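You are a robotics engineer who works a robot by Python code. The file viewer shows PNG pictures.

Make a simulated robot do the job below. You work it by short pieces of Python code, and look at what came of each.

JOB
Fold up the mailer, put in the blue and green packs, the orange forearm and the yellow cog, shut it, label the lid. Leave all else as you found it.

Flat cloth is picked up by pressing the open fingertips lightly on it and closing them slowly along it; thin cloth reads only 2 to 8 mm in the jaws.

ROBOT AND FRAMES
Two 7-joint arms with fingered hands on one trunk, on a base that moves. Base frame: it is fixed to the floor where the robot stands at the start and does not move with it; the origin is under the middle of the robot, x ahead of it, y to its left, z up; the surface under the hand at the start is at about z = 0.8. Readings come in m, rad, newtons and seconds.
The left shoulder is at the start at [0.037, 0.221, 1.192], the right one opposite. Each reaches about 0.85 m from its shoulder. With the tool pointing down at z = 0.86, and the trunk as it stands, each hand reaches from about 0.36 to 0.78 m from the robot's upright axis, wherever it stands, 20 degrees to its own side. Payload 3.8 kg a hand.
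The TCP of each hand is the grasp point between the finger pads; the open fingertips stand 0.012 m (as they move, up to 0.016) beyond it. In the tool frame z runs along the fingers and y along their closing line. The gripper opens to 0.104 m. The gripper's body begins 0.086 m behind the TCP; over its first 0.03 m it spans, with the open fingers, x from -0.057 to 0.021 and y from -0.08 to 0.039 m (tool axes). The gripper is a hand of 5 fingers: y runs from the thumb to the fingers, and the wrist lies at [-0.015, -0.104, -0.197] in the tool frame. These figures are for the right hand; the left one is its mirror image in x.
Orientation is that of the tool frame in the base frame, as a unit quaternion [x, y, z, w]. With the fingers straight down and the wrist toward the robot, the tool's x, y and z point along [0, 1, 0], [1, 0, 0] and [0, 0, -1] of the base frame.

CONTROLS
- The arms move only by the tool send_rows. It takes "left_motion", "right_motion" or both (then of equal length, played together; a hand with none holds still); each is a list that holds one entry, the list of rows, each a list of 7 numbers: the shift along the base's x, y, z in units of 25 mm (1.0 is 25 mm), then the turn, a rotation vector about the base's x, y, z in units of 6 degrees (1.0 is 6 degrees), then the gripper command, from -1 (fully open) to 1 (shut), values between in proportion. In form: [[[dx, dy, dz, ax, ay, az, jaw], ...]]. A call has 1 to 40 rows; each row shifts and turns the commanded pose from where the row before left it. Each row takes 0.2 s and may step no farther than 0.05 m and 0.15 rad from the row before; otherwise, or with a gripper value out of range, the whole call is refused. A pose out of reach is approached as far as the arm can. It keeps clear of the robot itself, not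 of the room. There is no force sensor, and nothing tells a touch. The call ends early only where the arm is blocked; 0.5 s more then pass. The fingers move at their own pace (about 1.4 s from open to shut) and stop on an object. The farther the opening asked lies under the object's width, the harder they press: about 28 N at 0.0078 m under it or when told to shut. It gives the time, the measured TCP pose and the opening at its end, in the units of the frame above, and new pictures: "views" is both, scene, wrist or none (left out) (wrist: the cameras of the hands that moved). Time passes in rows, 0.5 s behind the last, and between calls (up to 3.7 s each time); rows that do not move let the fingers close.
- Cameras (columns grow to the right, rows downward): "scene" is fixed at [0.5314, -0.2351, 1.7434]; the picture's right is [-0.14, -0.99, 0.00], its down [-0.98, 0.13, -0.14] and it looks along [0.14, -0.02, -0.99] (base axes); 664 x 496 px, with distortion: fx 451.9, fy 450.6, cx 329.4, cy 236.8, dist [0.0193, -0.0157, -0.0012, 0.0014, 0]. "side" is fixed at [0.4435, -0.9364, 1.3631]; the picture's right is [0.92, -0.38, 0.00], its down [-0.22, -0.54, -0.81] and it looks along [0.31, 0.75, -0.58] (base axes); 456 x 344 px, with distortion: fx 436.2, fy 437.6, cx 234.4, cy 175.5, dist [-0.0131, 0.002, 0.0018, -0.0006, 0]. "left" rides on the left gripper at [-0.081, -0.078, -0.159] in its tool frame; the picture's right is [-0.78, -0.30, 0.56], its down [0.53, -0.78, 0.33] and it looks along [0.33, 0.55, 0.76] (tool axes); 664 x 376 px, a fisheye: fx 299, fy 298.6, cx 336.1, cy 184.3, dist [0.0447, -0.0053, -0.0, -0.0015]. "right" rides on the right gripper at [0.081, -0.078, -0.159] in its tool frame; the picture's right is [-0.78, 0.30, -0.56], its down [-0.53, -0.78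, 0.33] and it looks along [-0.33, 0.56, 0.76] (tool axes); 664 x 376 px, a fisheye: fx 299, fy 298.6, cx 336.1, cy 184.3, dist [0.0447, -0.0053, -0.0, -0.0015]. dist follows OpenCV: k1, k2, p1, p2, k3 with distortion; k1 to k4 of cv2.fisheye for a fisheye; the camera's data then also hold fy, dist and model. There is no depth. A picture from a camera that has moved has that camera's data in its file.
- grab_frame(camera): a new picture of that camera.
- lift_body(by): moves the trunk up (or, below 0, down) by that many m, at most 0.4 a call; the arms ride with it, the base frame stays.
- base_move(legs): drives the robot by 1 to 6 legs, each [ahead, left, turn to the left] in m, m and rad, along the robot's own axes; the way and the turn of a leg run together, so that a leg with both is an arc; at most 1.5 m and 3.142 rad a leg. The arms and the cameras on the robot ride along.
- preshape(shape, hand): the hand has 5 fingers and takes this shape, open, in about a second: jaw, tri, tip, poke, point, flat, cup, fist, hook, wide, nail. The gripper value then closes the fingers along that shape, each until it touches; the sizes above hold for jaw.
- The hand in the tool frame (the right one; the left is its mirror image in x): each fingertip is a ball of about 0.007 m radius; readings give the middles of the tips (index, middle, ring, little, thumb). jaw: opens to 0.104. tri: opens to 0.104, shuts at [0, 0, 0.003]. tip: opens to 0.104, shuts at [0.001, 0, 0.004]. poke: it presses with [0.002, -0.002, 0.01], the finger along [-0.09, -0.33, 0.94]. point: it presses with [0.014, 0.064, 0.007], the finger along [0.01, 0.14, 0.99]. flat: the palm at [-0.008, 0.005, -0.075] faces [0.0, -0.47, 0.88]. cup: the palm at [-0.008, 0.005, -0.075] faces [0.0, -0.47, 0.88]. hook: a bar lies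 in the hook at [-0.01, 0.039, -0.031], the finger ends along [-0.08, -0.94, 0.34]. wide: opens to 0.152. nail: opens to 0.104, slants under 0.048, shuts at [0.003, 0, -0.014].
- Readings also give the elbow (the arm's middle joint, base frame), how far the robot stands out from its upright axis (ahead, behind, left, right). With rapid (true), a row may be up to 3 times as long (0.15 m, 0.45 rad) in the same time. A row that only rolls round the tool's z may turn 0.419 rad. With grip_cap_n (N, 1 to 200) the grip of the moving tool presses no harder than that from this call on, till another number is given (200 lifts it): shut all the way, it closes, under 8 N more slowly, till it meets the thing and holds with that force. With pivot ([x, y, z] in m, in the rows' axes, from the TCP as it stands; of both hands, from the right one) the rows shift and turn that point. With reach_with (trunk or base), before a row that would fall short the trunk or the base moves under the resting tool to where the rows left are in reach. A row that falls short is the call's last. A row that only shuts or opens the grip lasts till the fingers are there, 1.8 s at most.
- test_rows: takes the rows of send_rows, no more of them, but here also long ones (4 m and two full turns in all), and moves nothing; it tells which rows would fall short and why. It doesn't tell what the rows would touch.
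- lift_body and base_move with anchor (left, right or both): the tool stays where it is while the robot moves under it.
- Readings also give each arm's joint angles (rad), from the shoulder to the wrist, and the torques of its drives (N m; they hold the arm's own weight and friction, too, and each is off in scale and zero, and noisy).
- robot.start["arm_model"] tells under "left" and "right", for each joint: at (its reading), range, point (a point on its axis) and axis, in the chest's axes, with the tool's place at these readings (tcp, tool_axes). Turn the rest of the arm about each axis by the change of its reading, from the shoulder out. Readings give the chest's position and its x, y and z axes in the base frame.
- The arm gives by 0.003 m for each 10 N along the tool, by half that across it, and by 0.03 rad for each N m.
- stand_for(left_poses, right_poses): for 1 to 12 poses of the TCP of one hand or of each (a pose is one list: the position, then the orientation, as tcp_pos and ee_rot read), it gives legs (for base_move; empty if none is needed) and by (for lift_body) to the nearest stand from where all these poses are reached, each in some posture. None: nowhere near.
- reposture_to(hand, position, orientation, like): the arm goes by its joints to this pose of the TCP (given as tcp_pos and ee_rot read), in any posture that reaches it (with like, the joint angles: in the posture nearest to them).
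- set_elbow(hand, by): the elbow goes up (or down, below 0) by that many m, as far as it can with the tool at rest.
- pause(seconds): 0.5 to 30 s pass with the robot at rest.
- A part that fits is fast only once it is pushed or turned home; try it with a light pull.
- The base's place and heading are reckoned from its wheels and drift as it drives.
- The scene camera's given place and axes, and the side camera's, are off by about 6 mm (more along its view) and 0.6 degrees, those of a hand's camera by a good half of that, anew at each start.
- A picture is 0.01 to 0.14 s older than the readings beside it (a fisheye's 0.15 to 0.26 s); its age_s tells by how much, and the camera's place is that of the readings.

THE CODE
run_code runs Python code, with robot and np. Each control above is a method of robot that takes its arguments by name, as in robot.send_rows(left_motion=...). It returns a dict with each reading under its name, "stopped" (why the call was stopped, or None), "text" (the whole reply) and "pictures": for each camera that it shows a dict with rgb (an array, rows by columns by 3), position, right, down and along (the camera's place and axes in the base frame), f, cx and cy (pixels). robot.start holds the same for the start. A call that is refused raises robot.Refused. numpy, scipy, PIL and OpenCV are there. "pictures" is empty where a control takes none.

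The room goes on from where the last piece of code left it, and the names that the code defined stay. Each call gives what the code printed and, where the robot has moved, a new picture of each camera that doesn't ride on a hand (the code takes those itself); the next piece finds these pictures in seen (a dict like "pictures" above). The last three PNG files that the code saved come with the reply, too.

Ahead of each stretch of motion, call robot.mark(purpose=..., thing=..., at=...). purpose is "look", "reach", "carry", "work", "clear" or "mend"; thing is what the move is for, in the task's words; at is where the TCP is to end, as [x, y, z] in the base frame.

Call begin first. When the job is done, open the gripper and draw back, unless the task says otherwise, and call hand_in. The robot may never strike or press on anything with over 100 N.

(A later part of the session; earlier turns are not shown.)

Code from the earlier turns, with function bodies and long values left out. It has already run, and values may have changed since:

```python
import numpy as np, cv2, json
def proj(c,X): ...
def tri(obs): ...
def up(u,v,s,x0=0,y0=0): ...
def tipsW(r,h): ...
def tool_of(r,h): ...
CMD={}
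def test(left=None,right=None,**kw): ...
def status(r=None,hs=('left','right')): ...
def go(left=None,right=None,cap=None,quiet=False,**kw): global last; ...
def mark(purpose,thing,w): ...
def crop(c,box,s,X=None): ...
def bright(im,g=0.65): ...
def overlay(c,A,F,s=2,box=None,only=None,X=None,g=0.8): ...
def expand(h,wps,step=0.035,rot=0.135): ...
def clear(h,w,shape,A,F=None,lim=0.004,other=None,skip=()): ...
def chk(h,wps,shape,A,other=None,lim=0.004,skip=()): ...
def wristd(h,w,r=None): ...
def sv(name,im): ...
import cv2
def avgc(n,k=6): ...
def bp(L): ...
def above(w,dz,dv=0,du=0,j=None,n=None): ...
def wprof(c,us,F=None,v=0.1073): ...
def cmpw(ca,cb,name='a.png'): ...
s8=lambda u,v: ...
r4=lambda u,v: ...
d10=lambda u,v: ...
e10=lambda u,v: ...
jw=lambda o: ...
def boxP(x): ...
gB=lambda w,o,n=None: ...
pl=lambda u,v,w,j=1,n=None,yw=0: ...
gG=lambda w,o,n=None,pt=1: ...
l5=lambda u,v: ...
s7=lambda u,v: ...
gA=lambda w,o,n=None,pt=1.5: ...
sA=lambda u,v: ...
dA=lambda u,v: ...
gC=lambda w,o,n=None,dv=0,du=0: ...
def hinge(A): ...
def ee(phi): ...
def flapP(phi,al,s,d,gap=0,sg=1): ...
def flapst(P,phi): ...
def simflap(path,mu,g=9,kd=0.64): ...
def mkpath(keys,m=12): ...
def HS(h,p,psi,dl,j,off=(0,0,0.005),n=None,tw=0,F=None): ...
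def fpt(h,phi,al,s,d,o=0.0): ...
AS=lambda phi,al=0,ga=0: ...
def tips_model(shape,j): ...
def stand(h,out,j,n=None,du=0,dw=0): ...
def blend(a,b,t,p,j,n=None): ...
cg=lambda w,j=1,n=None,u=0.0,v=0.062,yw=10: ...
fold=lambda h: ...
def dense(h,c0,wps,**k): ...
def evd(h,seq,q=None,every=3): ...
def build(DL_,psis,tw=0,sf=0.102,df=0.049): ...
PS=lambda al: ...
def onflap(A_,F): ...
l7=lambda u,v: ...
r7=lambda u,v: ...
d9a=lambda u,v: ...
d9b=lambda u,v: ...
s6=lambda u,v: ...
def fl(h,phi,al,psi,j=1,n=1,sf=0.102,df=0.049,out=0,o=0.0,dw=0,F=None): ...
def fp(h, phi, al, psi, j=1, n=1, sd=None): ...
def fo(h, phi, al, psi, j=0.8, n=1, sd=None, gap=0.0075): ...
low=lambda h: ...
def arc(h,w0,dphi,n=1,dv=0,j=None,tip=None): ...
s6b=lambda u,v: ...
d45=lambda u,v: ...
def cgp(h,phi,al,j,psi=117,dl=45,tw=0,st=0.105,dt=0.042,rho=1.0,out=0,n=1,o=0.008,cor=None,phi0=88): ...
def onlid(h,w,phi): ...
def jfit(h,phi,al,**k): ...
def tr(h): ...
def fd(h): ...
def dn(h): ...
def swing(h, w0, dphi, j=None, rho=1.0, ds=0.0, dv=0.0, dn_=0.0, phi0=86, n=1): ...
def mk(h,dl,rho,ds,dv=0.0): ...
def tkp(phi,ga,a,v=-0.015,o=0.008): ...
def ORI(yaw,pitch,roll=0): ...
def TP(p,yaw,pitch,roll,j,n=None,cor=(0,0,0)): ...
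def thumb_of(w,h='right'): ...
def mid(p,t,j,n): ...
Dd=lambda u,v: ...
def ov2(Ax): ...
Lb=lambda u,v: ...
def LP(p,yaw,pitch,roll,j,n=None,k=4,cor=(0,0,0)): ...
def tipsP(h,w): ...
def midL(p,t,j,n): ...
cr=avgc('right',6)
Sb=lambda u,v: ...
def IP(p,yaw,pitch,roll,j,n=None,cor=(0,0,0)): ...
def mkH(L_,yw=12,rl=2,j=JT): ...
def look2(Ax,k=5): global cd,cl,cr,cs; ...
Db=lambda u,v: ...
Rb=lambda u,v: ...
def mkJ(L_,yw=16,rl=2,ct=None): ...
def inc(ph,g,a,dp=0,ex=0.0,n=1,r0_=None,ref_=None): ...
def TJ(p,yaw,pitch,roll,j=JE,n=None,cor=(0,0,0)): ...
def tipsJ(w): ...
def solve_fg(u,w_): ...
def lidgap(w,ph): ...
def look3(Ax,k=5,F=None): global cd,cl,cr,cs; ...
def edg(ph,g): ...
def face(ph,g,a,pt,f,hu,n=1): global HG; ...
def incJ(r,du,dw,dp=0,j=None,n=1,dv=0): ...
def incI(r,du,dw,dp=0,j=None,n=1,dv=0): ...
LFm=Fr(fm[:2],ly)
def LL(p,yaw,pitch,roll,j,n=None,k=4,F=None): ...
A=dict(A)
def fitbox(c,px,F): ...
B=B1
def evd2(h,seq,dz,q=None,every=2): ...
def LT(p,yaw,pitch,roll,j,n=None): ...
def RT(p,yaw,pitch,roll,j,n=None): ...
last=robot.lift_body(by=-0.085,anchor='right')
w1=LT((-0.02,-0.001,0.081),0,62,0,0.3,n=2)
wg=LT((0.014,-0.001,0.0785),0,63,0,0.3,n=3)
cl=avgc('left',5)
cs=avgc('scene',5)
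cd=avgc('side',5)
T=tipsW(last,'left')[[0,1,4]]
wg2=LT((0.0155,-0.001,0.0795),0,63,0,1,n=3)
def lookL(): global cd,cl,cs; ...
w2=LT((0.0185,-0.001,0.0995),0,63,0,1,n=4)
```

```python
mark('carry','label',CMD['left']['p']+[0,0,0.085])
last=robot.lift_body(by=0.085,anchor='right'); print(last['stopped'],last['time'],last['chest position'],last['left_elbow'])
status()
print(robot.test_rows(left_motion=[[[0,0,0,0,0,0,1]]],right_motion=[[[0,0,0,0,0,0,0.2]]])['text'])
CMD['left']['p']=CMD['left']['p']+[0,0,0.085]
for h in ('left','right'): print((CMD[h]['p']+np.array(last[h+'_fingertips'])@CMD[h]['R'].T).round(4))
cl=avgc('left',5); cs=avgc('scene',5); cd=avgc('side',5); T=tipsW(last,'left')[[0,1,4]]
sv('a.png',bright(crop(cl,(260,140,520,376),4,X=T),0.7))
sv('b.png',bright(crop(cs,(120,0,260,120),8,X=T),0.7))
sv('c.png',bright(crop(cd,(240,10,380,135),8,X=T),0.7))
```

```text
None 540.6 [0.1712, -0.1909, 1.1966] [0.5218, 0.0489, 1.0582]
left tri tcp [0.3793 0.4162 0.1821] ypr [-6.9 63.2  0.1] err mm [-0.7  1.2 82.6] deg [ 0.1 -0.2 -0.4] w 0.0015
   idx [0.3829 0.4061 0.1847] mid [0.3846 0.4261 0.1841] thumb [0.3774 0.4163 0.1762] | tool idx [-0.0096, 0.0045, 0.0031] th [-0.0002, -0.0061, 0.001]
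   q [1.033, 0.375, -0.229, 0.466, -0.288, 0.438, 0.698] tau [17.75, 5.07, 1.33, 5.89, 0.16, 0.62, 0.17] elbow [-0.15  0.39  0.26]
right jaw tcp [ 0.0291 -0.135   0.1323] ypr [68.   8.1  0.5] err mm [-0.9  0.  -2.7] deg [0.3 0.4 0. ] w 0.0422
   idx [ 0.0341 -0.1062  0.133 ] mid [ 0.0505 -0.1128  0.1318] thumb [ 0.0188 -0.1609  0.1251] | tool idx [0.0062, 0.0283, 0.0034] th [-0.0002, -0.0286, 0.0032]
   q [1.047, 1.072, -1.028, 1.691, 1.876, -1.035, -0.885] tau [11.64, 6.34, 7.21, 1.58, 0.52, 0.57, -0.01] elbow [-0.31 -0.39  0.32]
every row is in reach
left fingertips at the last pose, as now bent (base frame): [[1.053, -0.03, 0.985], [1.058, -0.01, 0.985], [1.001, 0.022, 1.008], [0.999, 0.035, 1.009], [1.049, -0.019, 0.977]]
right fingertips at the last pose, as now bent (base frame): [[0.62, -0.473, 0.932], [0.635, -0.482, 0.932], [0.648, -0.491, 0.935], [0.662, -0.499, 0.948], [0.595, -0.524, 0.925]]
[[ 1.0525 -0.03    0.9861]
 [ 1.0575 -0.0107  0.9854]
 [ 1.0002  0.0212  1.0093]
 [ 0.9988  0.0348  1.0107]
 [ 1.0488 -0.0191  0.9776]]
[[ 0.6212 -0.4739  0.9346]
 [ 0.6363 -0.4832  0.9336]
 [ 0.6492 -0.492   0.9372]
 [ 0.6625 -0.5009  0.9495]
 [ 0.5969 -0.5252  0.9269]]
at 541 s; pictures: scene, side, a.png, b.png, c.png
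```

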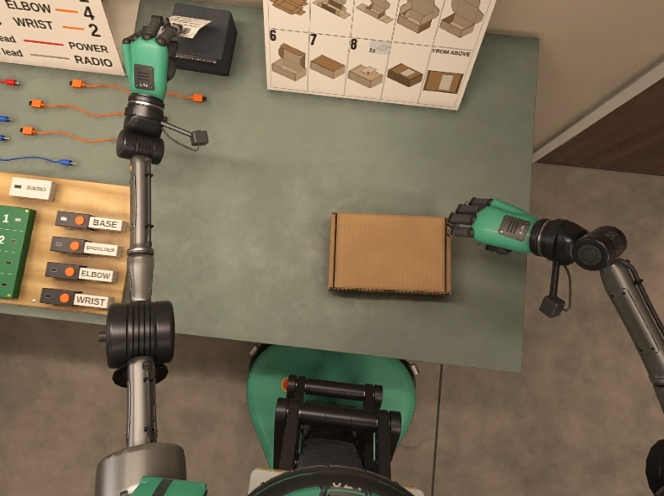

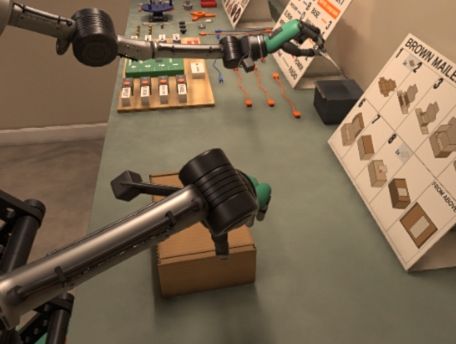

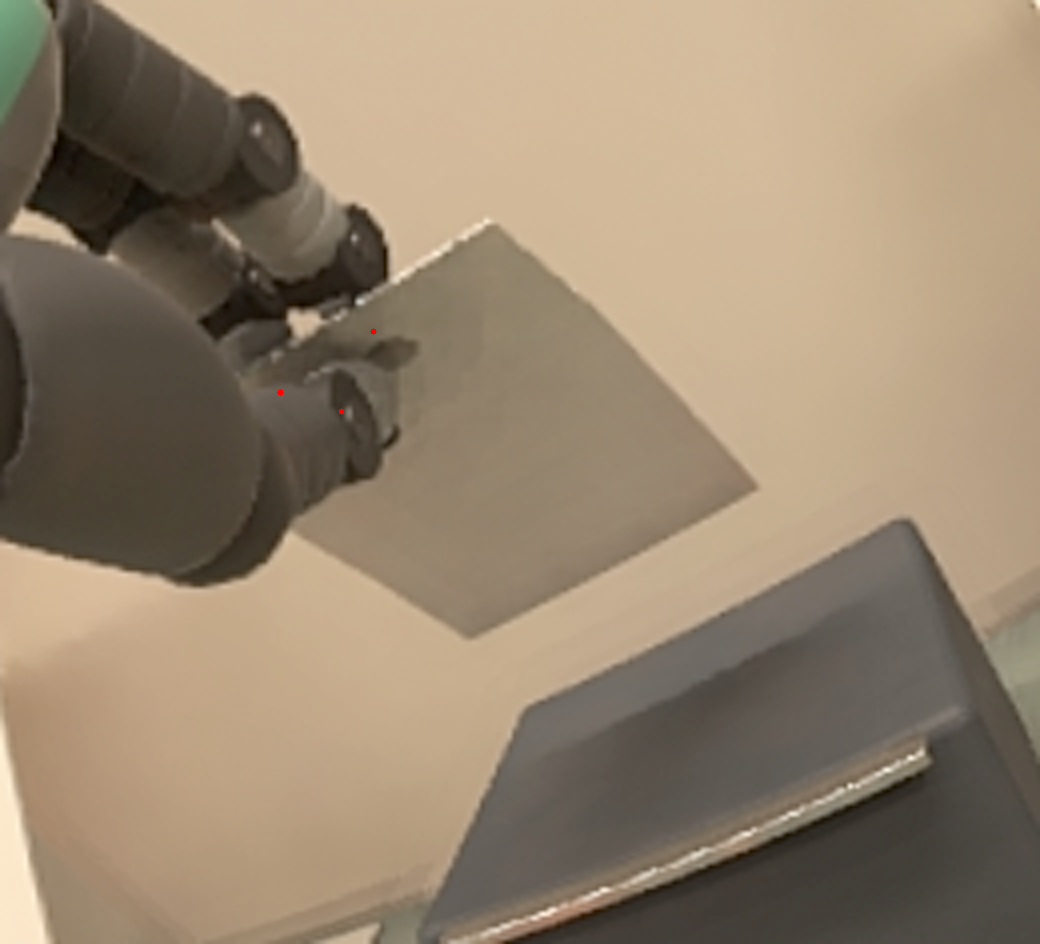

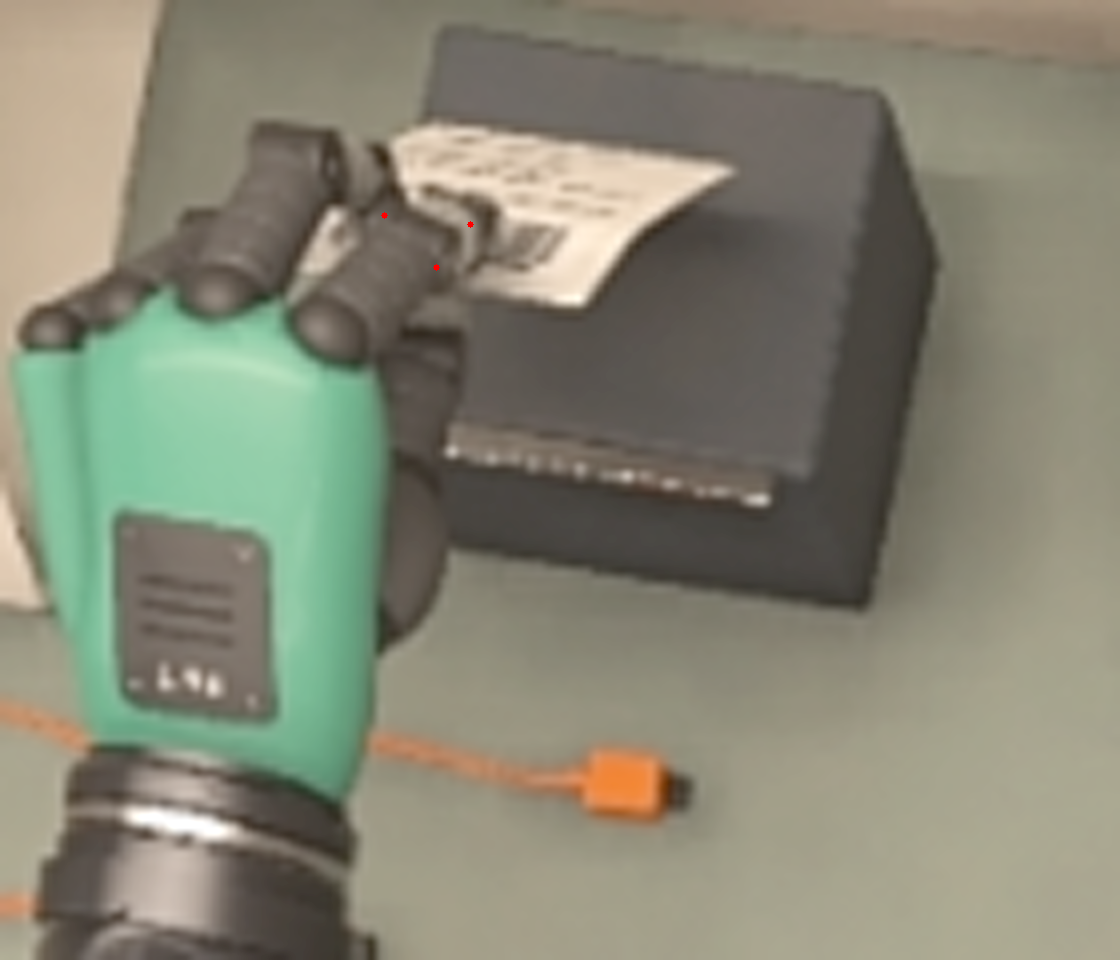

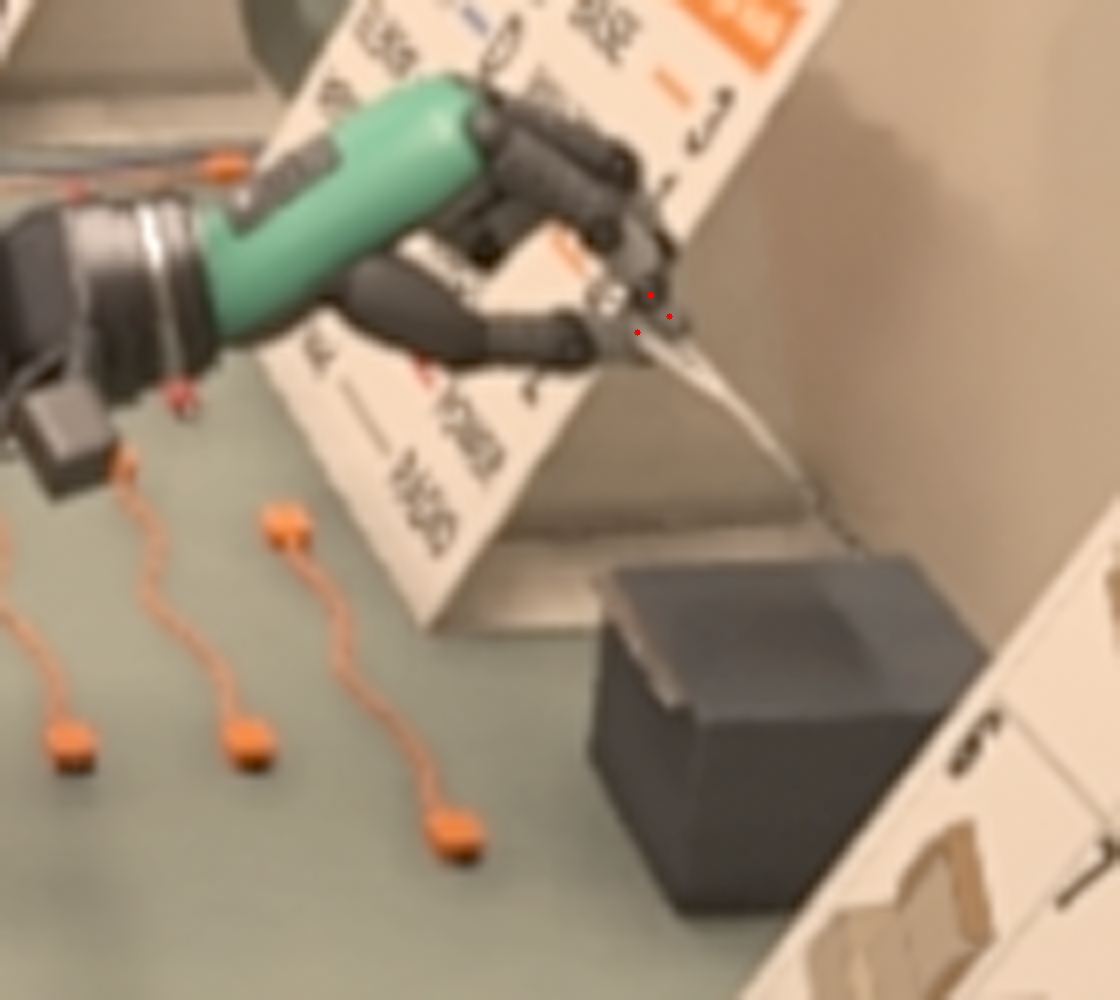

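```python
CMD['right']['p']=CMD['right']['p']+np.array([-0.001,0,-0.002])
oL_=dict(fr=up(491,219,4,260,140),br=up(761,488,4,260,140),bl=up(471,639,4,260,140))
oS_=dict(fr=up(584,308,8,120,0),br=up(737,171,8,120,0),bl=up(432,122,8,120,0))
p,Rq=tool_of(last,'left'); Rm=Rq.as_matrix(); LT_={}
for k in oL_:
    X,r=tri([(cl,oL_[k]),(cs,oS_[k])]); LT_[k]=Rm.T@(X-p); print(k,(B.R.T@(X-p)).round(4),'tool',LT_[k].round(4),r)
print('width',np.linalg.norm(LT_['br']-LT_['bl']),'chord',np.linalg.norm(LT_['br']-LT_['fr']))
for pt in (72,78,84):
  for yw in (0,):
    wpl=LP((-0.046,-0.0215,0.077+0.026),yw,pt,0,1)
    wov=above(wpl,0.06,du=0.02)
    print(pt,yw,'wristd',round(wristd('left',wpl),3),'wrist',B.b(wpl['p']+wpl['R']@np.array([0.015,-0.104,-0.197])).round(3),clear('left',wpl,'tri',A,lim=0.012))
    test(left=[wov,wpl])
```

```text
fr [-0.018  -0.0388  0.0066] tool [-0.0406  0.     -0.0148] [array([ 0.1, -0. ]), array([-0., -0.])]
br [ 0.0658 -0.048  -0.0687] tool [-0.0399 -0.0292  0.0944] [array([-0.1,  0. ]), array([0., 0.])]
bl [ 0.0759  0.0276 -0.069 ] tool [ 0.0364 -0.0291  0.0954] [array([-1.1,  0.4]), array([ 0.6, -0. ])]
width 0.0762920678074317 chord 0.11301644581412375
72 0 wristd 0.472 wrist [-0.266 -0.007  0.074] []
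20 rows: every row is in reach
left fingertips at the last pose, as now bent (base frame): [[0.558, -0.386, 0.914], [0.562, -0.366, 0.913], [0.498, -0.34, 0.926], [0.495, -0.327, 0.926], [0.555, -0.375, 0.904]]
78 0 wristd 0.489 wrist [-0.262 -0.006  0.051] ['front:thP 10', 'table:wrist 6']
20 rows: every row is in reach
left fingertips at the last pose, as now bent (base frame): [[0.556, -0.386, 0.914], [0.56, -0.365, 0.913], [0.495, -0.34, 0.919], [0.492, -0.327, 0.918], [0.554, -0.376, 0.904]]
84 0 wristd 0.507 wrist [-0.255 -0.006  0.028] ['front:thP 7', 'lid:thP 11', 'tuck:thP 11', 'table:wrist -17']
20 rows: every row is in reach
left fingertips at the last pose, as now bent (base frame): [[0.556, -0.386, 0.914], [0.559, -0.365, 0.913], [0.494, -0.34, 0.912], [0.491, -0.327, 0.911], [0.555, -0.376, 0.903]]
at 541 s; pictures: scene, side
```

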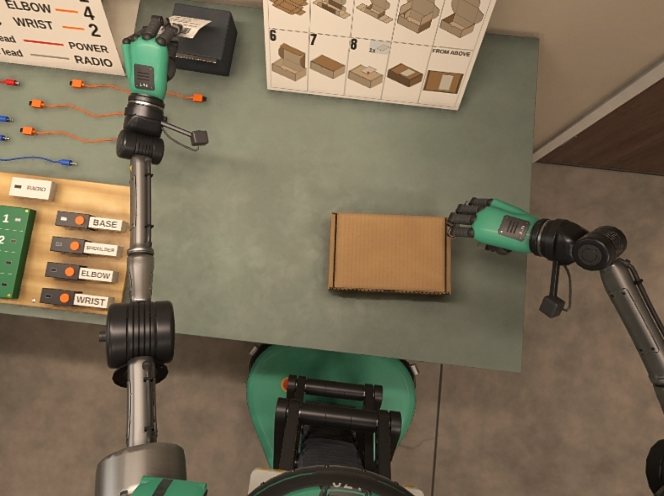

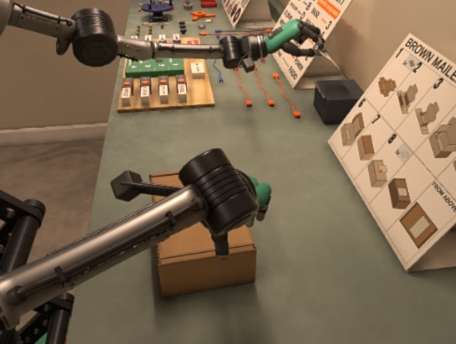

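```python
VL=-0.0195
wh=RT((-0.025,VL,0.150),0,74,0,1,n=4)
wm=blend(CMD['left'],wh,0.85,(0.01,0.075,0.175),1,n=14)
ws=blend(CMD['left'],wh,0.03,B.b(CMD['left']['p'])+np.array([-0.016,-0.008,0]),1,n=1)
test(left=[ws,wm,wh]); evd('left',expand('left',[ws,wm,wh]))
sq=expand('left',[ws,wm,wh])
for i,s in enumerate(sq):
    c=clear('left',s,'tri',A,other=(CMD['right'],'jaw'),lim=0.01)
    if c: print(i,c)
```

```text
19 rows: every row is in reach
left fingertips at the last pose, as now bent (base frame): [[0.579, -0.388, 0.952], [0.583, -0.367, 0.951], [0.519, -0.342, 0.962], [0.516, -0.329, 0.961], [0.576, -0.377, 0.942]]
0 0 m0.70 j3 dq0.00 [ 0.9   0.46 -0.34  0.74  0.01  0.3   0.56] [-0.18  0.42  0.23]
3 0 m0.71 j1 dq0.16 [ 0.48  0.31 -0.08  1.35  0.19  0.06  0.12] [-0.26  0.39  0.15]
6 0 m0.43 j1 dq0.10 [ 0.22  0.03  0.01  1.69  0.06 -0.   -0.03] [-0.33  0.32  0.11]
9 0 m0.18 j1 dq0.08 [-0.02 -0.22 -0.06  1.9  -0.04  0.06 -0.2 ] [-0.41  0.25  0.11]
12 0 m0.09 j1 dq0.21 [-0.27 -0.31 -0.29  1.99  0.31  0.25 -0.74] [-0.48  0.22  0.13]
15 0 m0.33 j1 dq0.20 [-0.22 -0.07 -0.67  1.92  0.94  0.67 -1.35] [-0.47  0.28  0.11]
18 0 m0.29 j1 dq0.09 [-0.09 -0.11 -0.87  1.68  0.95  0.93 -1.39] [-0.44  0.26  0.11]
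at 541 s; pictures: scene, side
```

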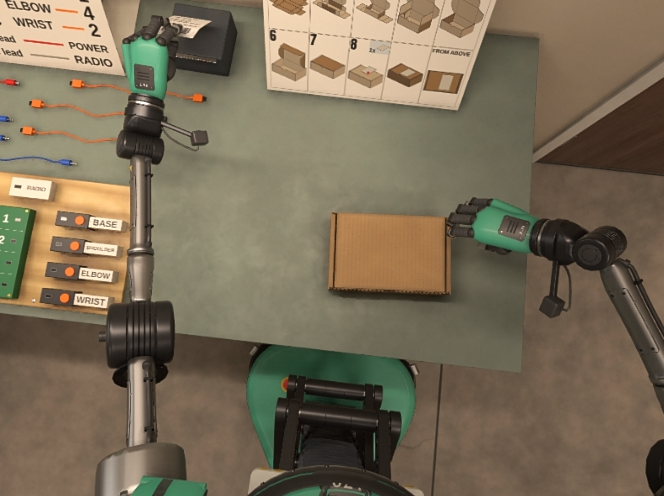

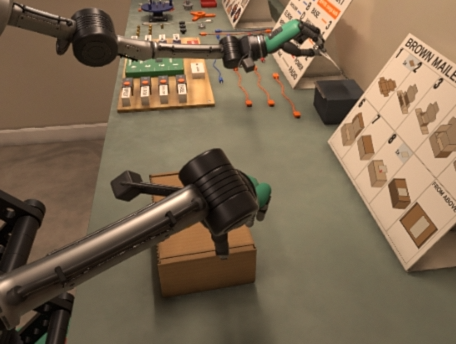

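```python
mark('carry','label',wh)
go(left=[ws,wm,wh])
TG=np.array([(-0.0572,-0.0215+0.038,0.077),(0.0572,-0.0215+0.038,0.077),(0.0572,-0.0215-0.038,0.077),(-0.0572,-0.0215-0.038,0.077)])
def ovT(c,box,s,X=None,g=0.75):
    im=overlay(c,A,B,s,box,only=['lid'],X=X,g=g); Pw=B.w(TG)
    Q=np.concatenate([np.linspace(Pw[i],Pw[(i+1)%4],8) for i in range(4)]); uv=(proj(c,Q)-np.array(box[:2])+0.5)*s-0.5
    cv2.polylines(im,[np.round(uv*4).astype(np.int32)],True,(0,255,0),1,cv2.LINE_AA,2); return im
def lookP():
    global cl,cs,cd,cr
    cl=avgc('left',5); cs=avgc('scene',5); cd=avgc('side',5); cr=avgc('right',5); T=np.r_[tipsW(last,'left')[[0,1,4]],tipsW(last,'right')[[0,1,4]]]
    sv('a.png',ovT(cl,(260,120,540,376),4,X=T)); sv('b.png',ovT(cs,(310,190,480,320),6,X=T)); sv('c.png',ovT(cr,(160,60,440,340),4,X=T))
lookP()
```

```text
t 546.4 19 rows
left tri tcp [-0.0261 -0.0204  0.1482] ypr [-0.1 74.2  0.4] err mm [-1.1 -0.9 -1.8] deg [ 0.4 -0.2 -0.1] w 0.0
   idx [-0.0214 -0.0282  0.1512] mid [-0.022  -0.0115  0.1511] thumb [-0.0257 -0.0197  0.1413] | tool idx [-0.0078, 0.0042, 0.0038] th [0.0006, -0.0065, 0.0023]
   q [0.304, 0.12, -1.251, 1.676, 1.443, 1.328, -1.543] tau [7.38, -4.49, 1.5, 5.58, -1.2, -0.09, 0.16] elbow [-0.32  0.31  0.11]
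at 546 s; pictures: scene, side, a.png, b.png, c.png
```

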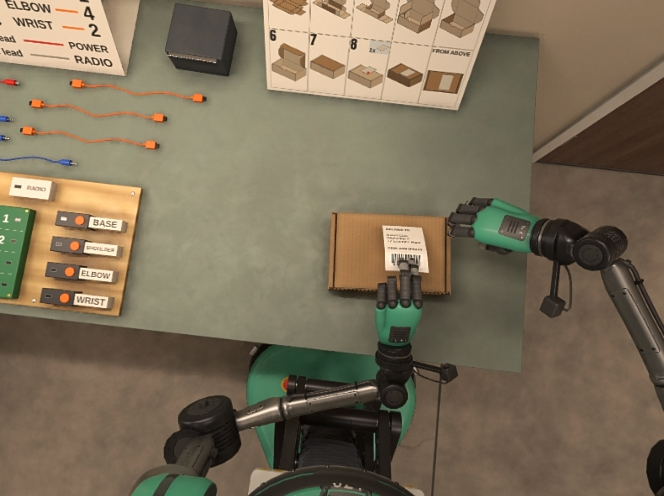

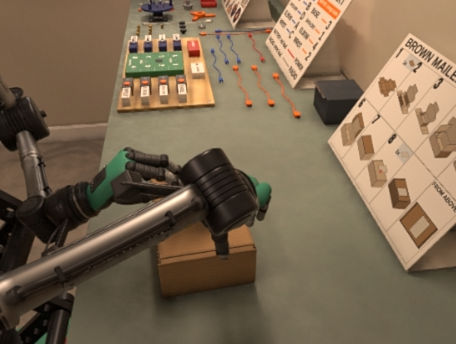

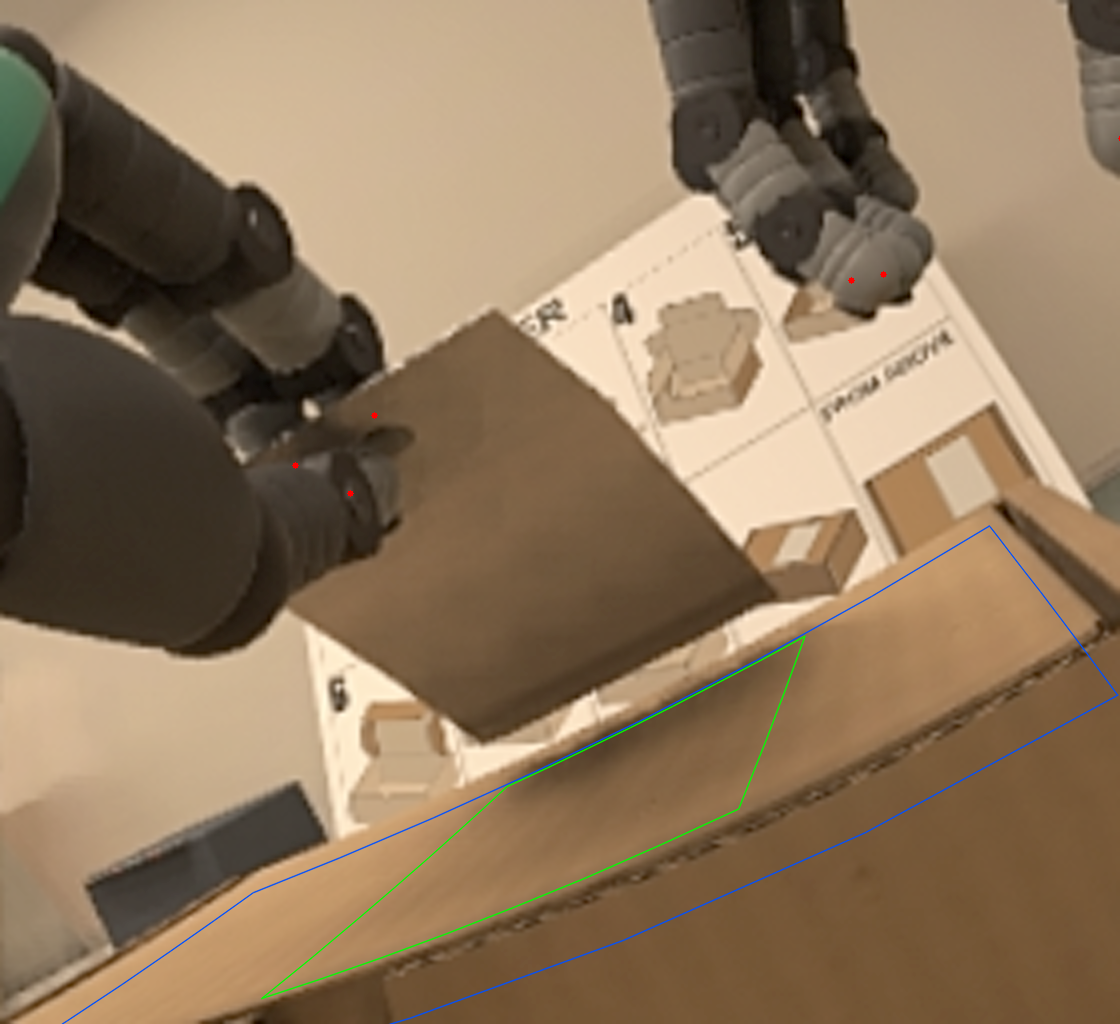

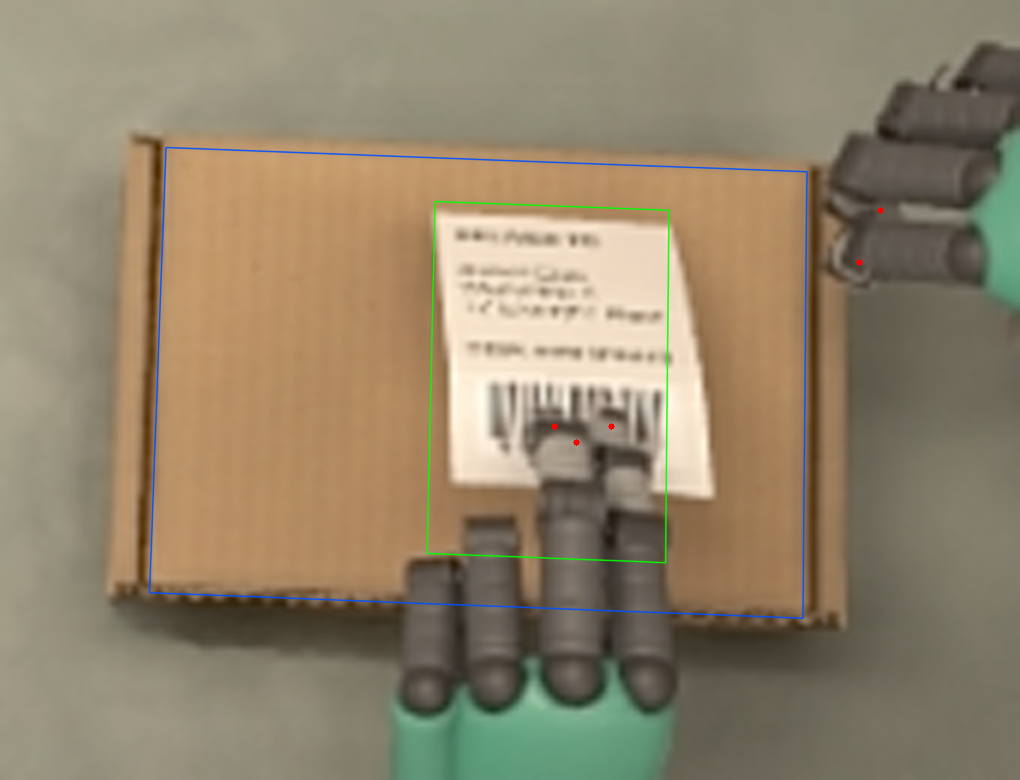

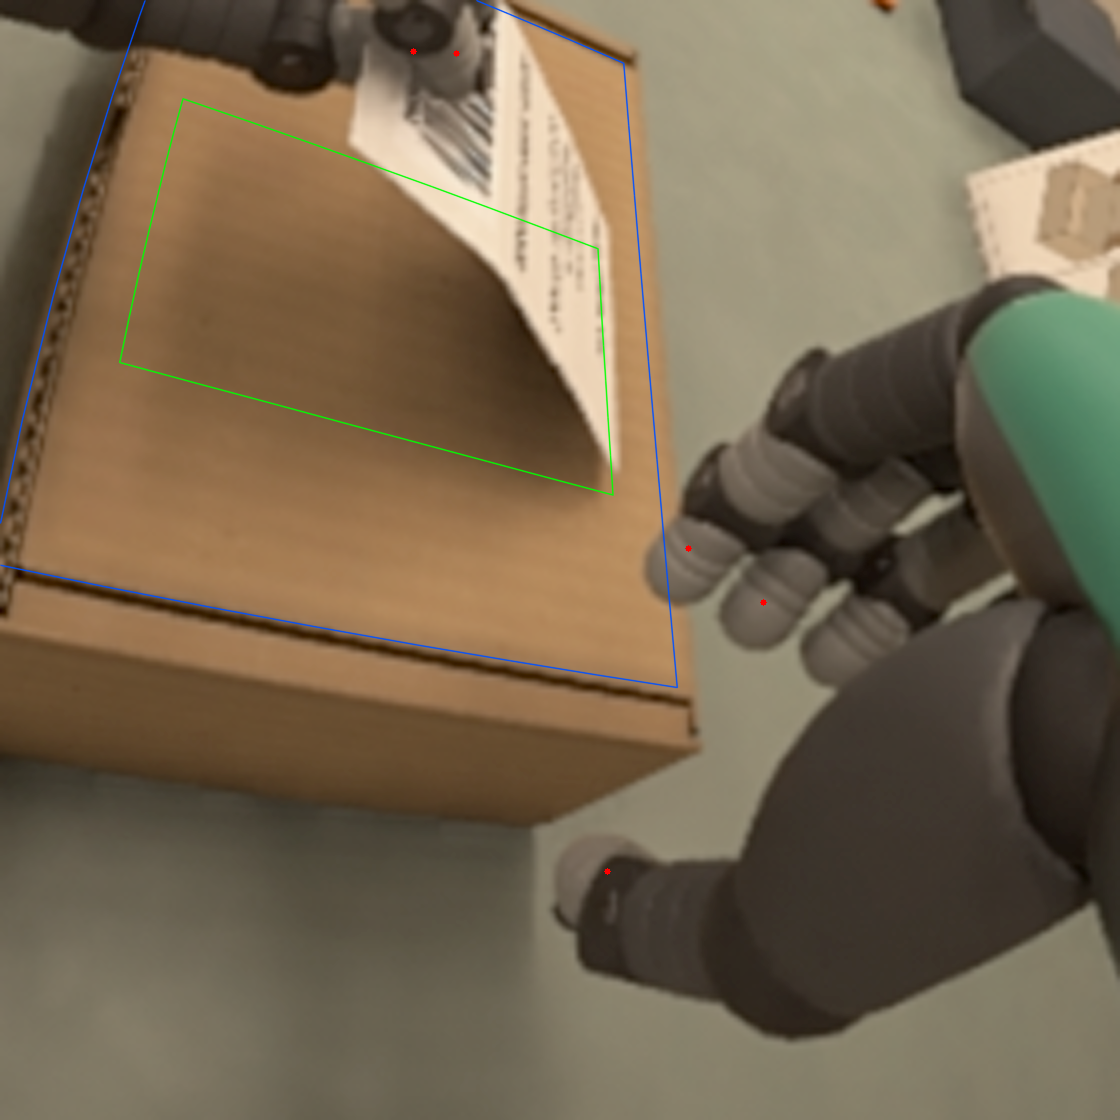

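```python
Sx=lambda u,v:up(u,v,6,310,190); Lx=lambda u,v:up(u,v,4,260,120); Rx=lambda u,v:up(u,v,4,160,60)
for k,ob in dict(br=[(cs,Sx(670,222)),(cl,Lx(778,598)),(cr,Rx(619,474))],bl=[(cs,Sx(433,211)),(cl,Lx(481,743)),(cr,Rx(608,222))],fr=[(cs,Sx(714,498)),(cl,Lx(494,309)),(cr,Rx(349,146))],
   kink=[(cs,Sx(703,390)),(cl,Lx(608,398)),(cr,Rx(492,268))],
   lid_br=[(cs,Sx(812,166)),(cl,Lx(998,504)),(cr,Rx(690,697))],lid_fr=[(cs,Sx(808,612)),(cl,Lx(1100,622)),(cr,Rx(20,570))]).items():
    X,r=tri(ob); print(k,B.b(X).round(4),r)
print(last['left_elbow'], last['left_joint angles'])
```

```text
br [ 0.0523 -0.0592  0.0867] [array([ 0.6, -0.4]), array([0.3, 0.7]), array([-0.5, -1.2])]
bl [0.053  0.0165 0.0882] [array([ 0.9, -0.5]), array([-0.6,  1.3]), array([-0.3, -0.9])]
fr [-0.0398 -0.0592  0.1503] [array([ 0.3, -0.8]), array([0.3, 0.5]), array([-2.1, -1.5])]
kink [-0.0063 -0.0597  0.1351] [array([ 0.7, -0.8]), array([-0.7,  0.7]), array([-1.9, -0.9])]
lid_br [ 0.0735 -0.1073  0.0779] [array([ 0.8, -0.1]), array([-1. ,  1.2]), array([-0.1, -0.2])]
lid_fr [-0.0696 -0.1062  0.0781] [array([ 0.8, -0.9]), array([0.1, 2.2]), array([-1.8, -2. ])]
[0.3392, 0.0024, 0.9125] [0.304, 0.12, -1.251, 1.676, 1.443, 1.328, -1.543]
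at 546 s; pictures: none, as the robot has not moved
```

```python
lay=[RT((-0.0195,VL,0.1405),0,74,0,1,n=2),RT((-0.028,VL,0.128),0,74,0,1,n=2),RT((-0.034,VL,0.115),0,74,0,1,n=2),RT((-0.037,VL,0.1045),0,74,0,1,n=2)]
chk('left',lay,'tri',A,lim=0.008)
mark('carry','label',lay[-1])
go(left=lay)
lookP()
```

```text
7 ['front:thP 6']
t 548.4 8 rows
left tri tcp [-0.0367 -0.0184  0.1023] ypr [-0.2 74.1  0.4] err mm [ 0.3  1.1 -2.2] deg [ 0.4 -0.1 -0.2] w 0.0
   idx [-0.0327 -0.0261  0.1058] mid [-0.0327 -0.0103  0.1059] thumb [-0.0361 -0.0169  0.0965] | tool idx [-0.0076, 0.0045, 0.0029] th [0.0015, -0.0054, 0.0022]
   q [0.288, 0.113, -1.29, 1.546, 1.398, 1.386, -1.422] tau [6.16, -4.74, 1.28, 4.96, -1.23, 0.05, 0.13] elbow [-0.33  0.32  0.11]
at 548 s; pictures: scene, side, a.png, b.png, c.png
```

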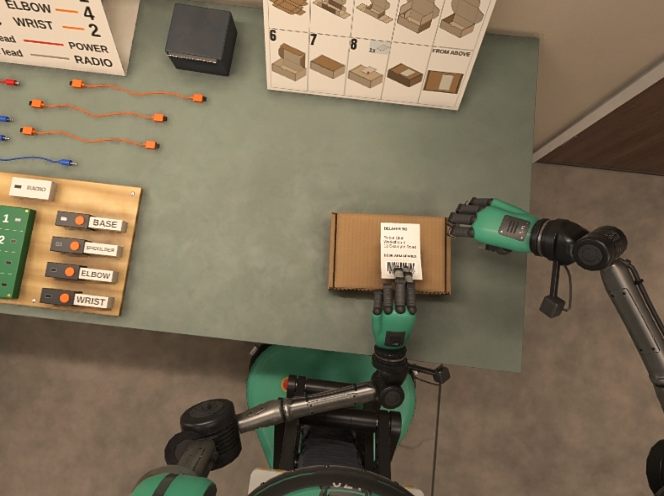

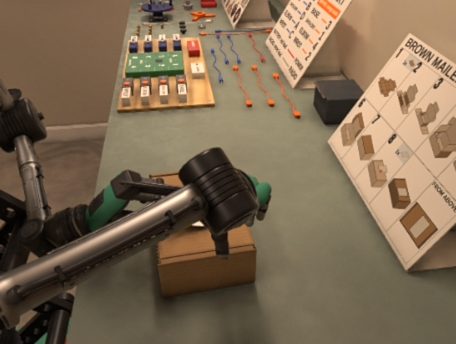

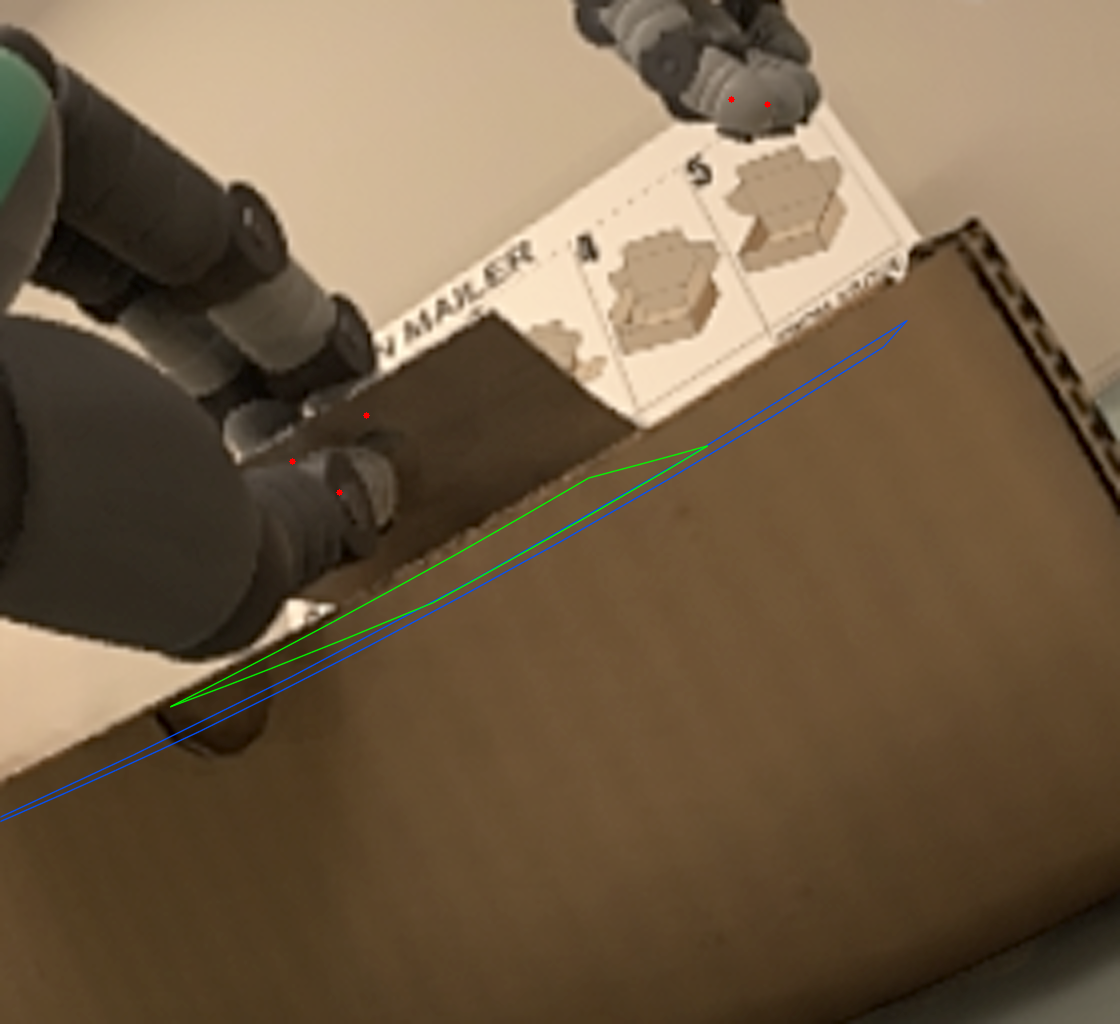

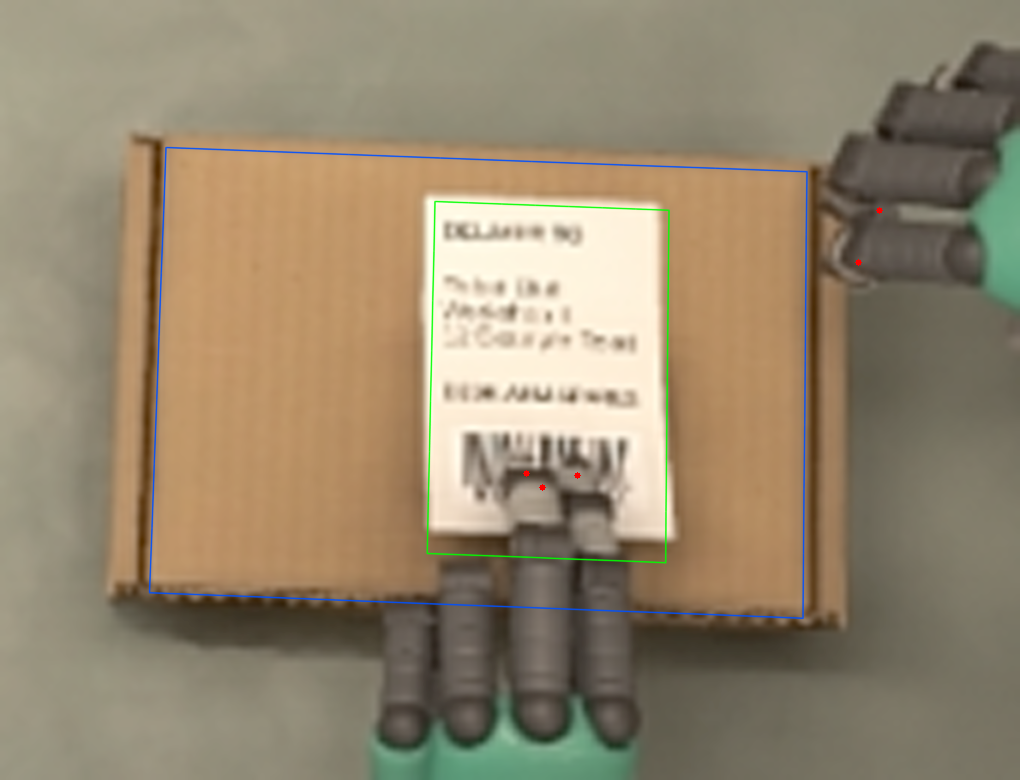

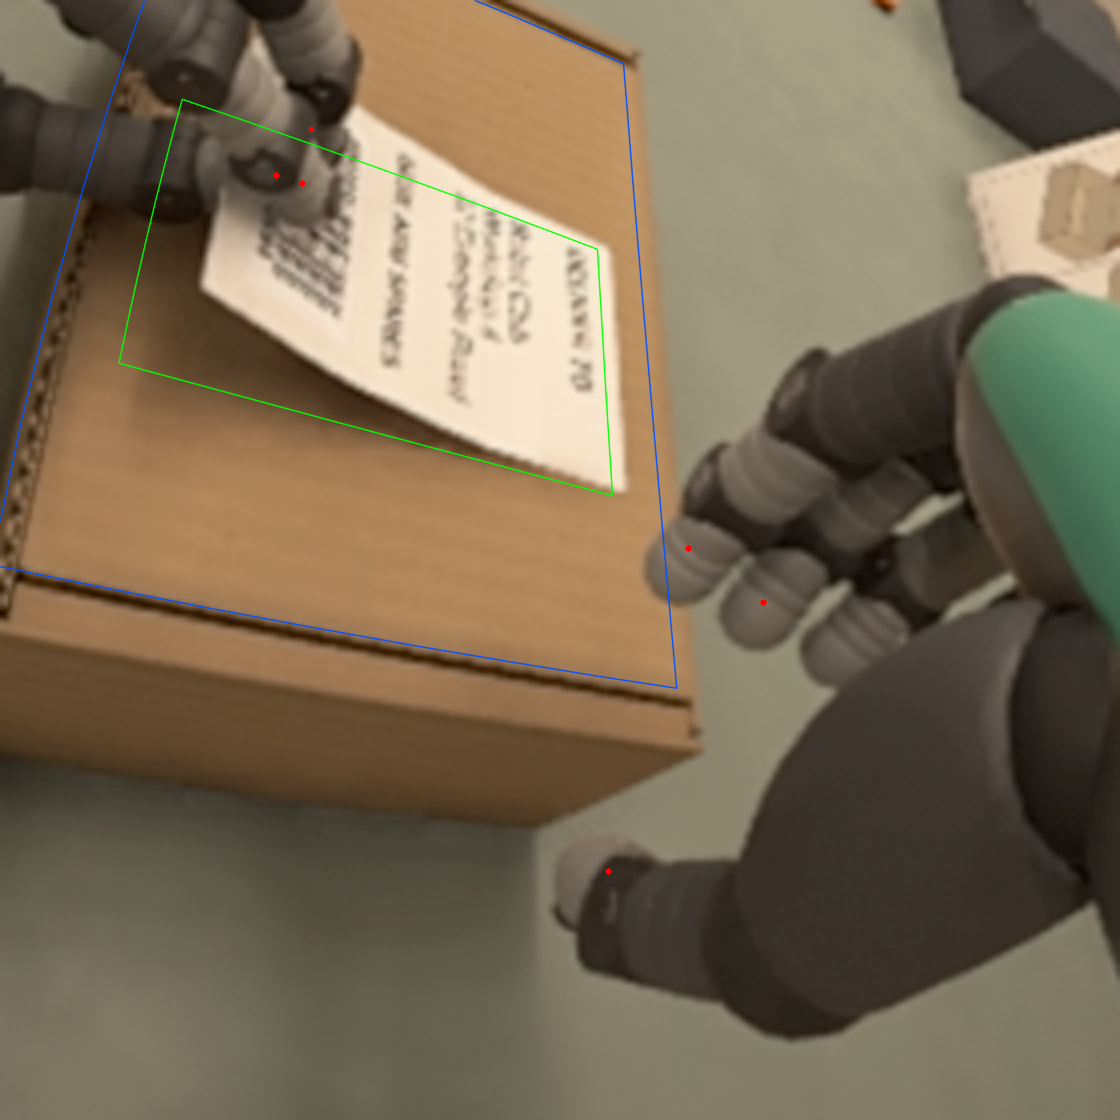

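```python
rp=[RT((0.035,-0.03,0.108),78,1,0,0.2,n=4),RT((0.036,-0.020,0.095),80,0,0,0.2,n=2),RT((0.036,-0.020,0.0865),80,0,0,0.2,n=3)]
chk('right',rp,'jaw',A,other=(CMD['left'],'tri'),lim=0.0)
mark('work','label',rp[-1])
tau0=np.array(last['right_joint torques'])
go(right=rp)
print(last['right_fingertips'])
lookP()
```

```text
8 ['lid:midT -1']
t 550.4 9 rows
right jaw tcp [ 0.0373 -0.0195  0.0911] ypr [80.   0.1  0.4] err mm [1.3 0.5 4.6] deg [ 0.1  0.3 -0. ] w 0.0427
   idx [0.0358 0.0087 0.0876] mid [0.0536 0.0063 0.0867] thumb [ 0.0325 -0.0476  0.0879] | tool idx [0.0064, 0.0275, 0.0036] th [-0.0002, -0.0286, 0.0032]
   q [1.152, 0.717, -1.189, 1.576, 1.639, -1.117, -0.787] tau [10.18, 2.51, 4.28, 1.34, -0.1, 0.3, -0.13] elbow [-0.24 -0.32  0.29]
[[0.0064, 0.0275, 0.0036], [-0.0115, 0.0282, 0.0044], [-0.0271, 0.0281, 0.0007], [-0.0431, 0.0293, -0.0115], [-0.0002, -0.0286, 0.0032]]
at 550 s; pictures: scene, side, a.png, b.png, c.png
```

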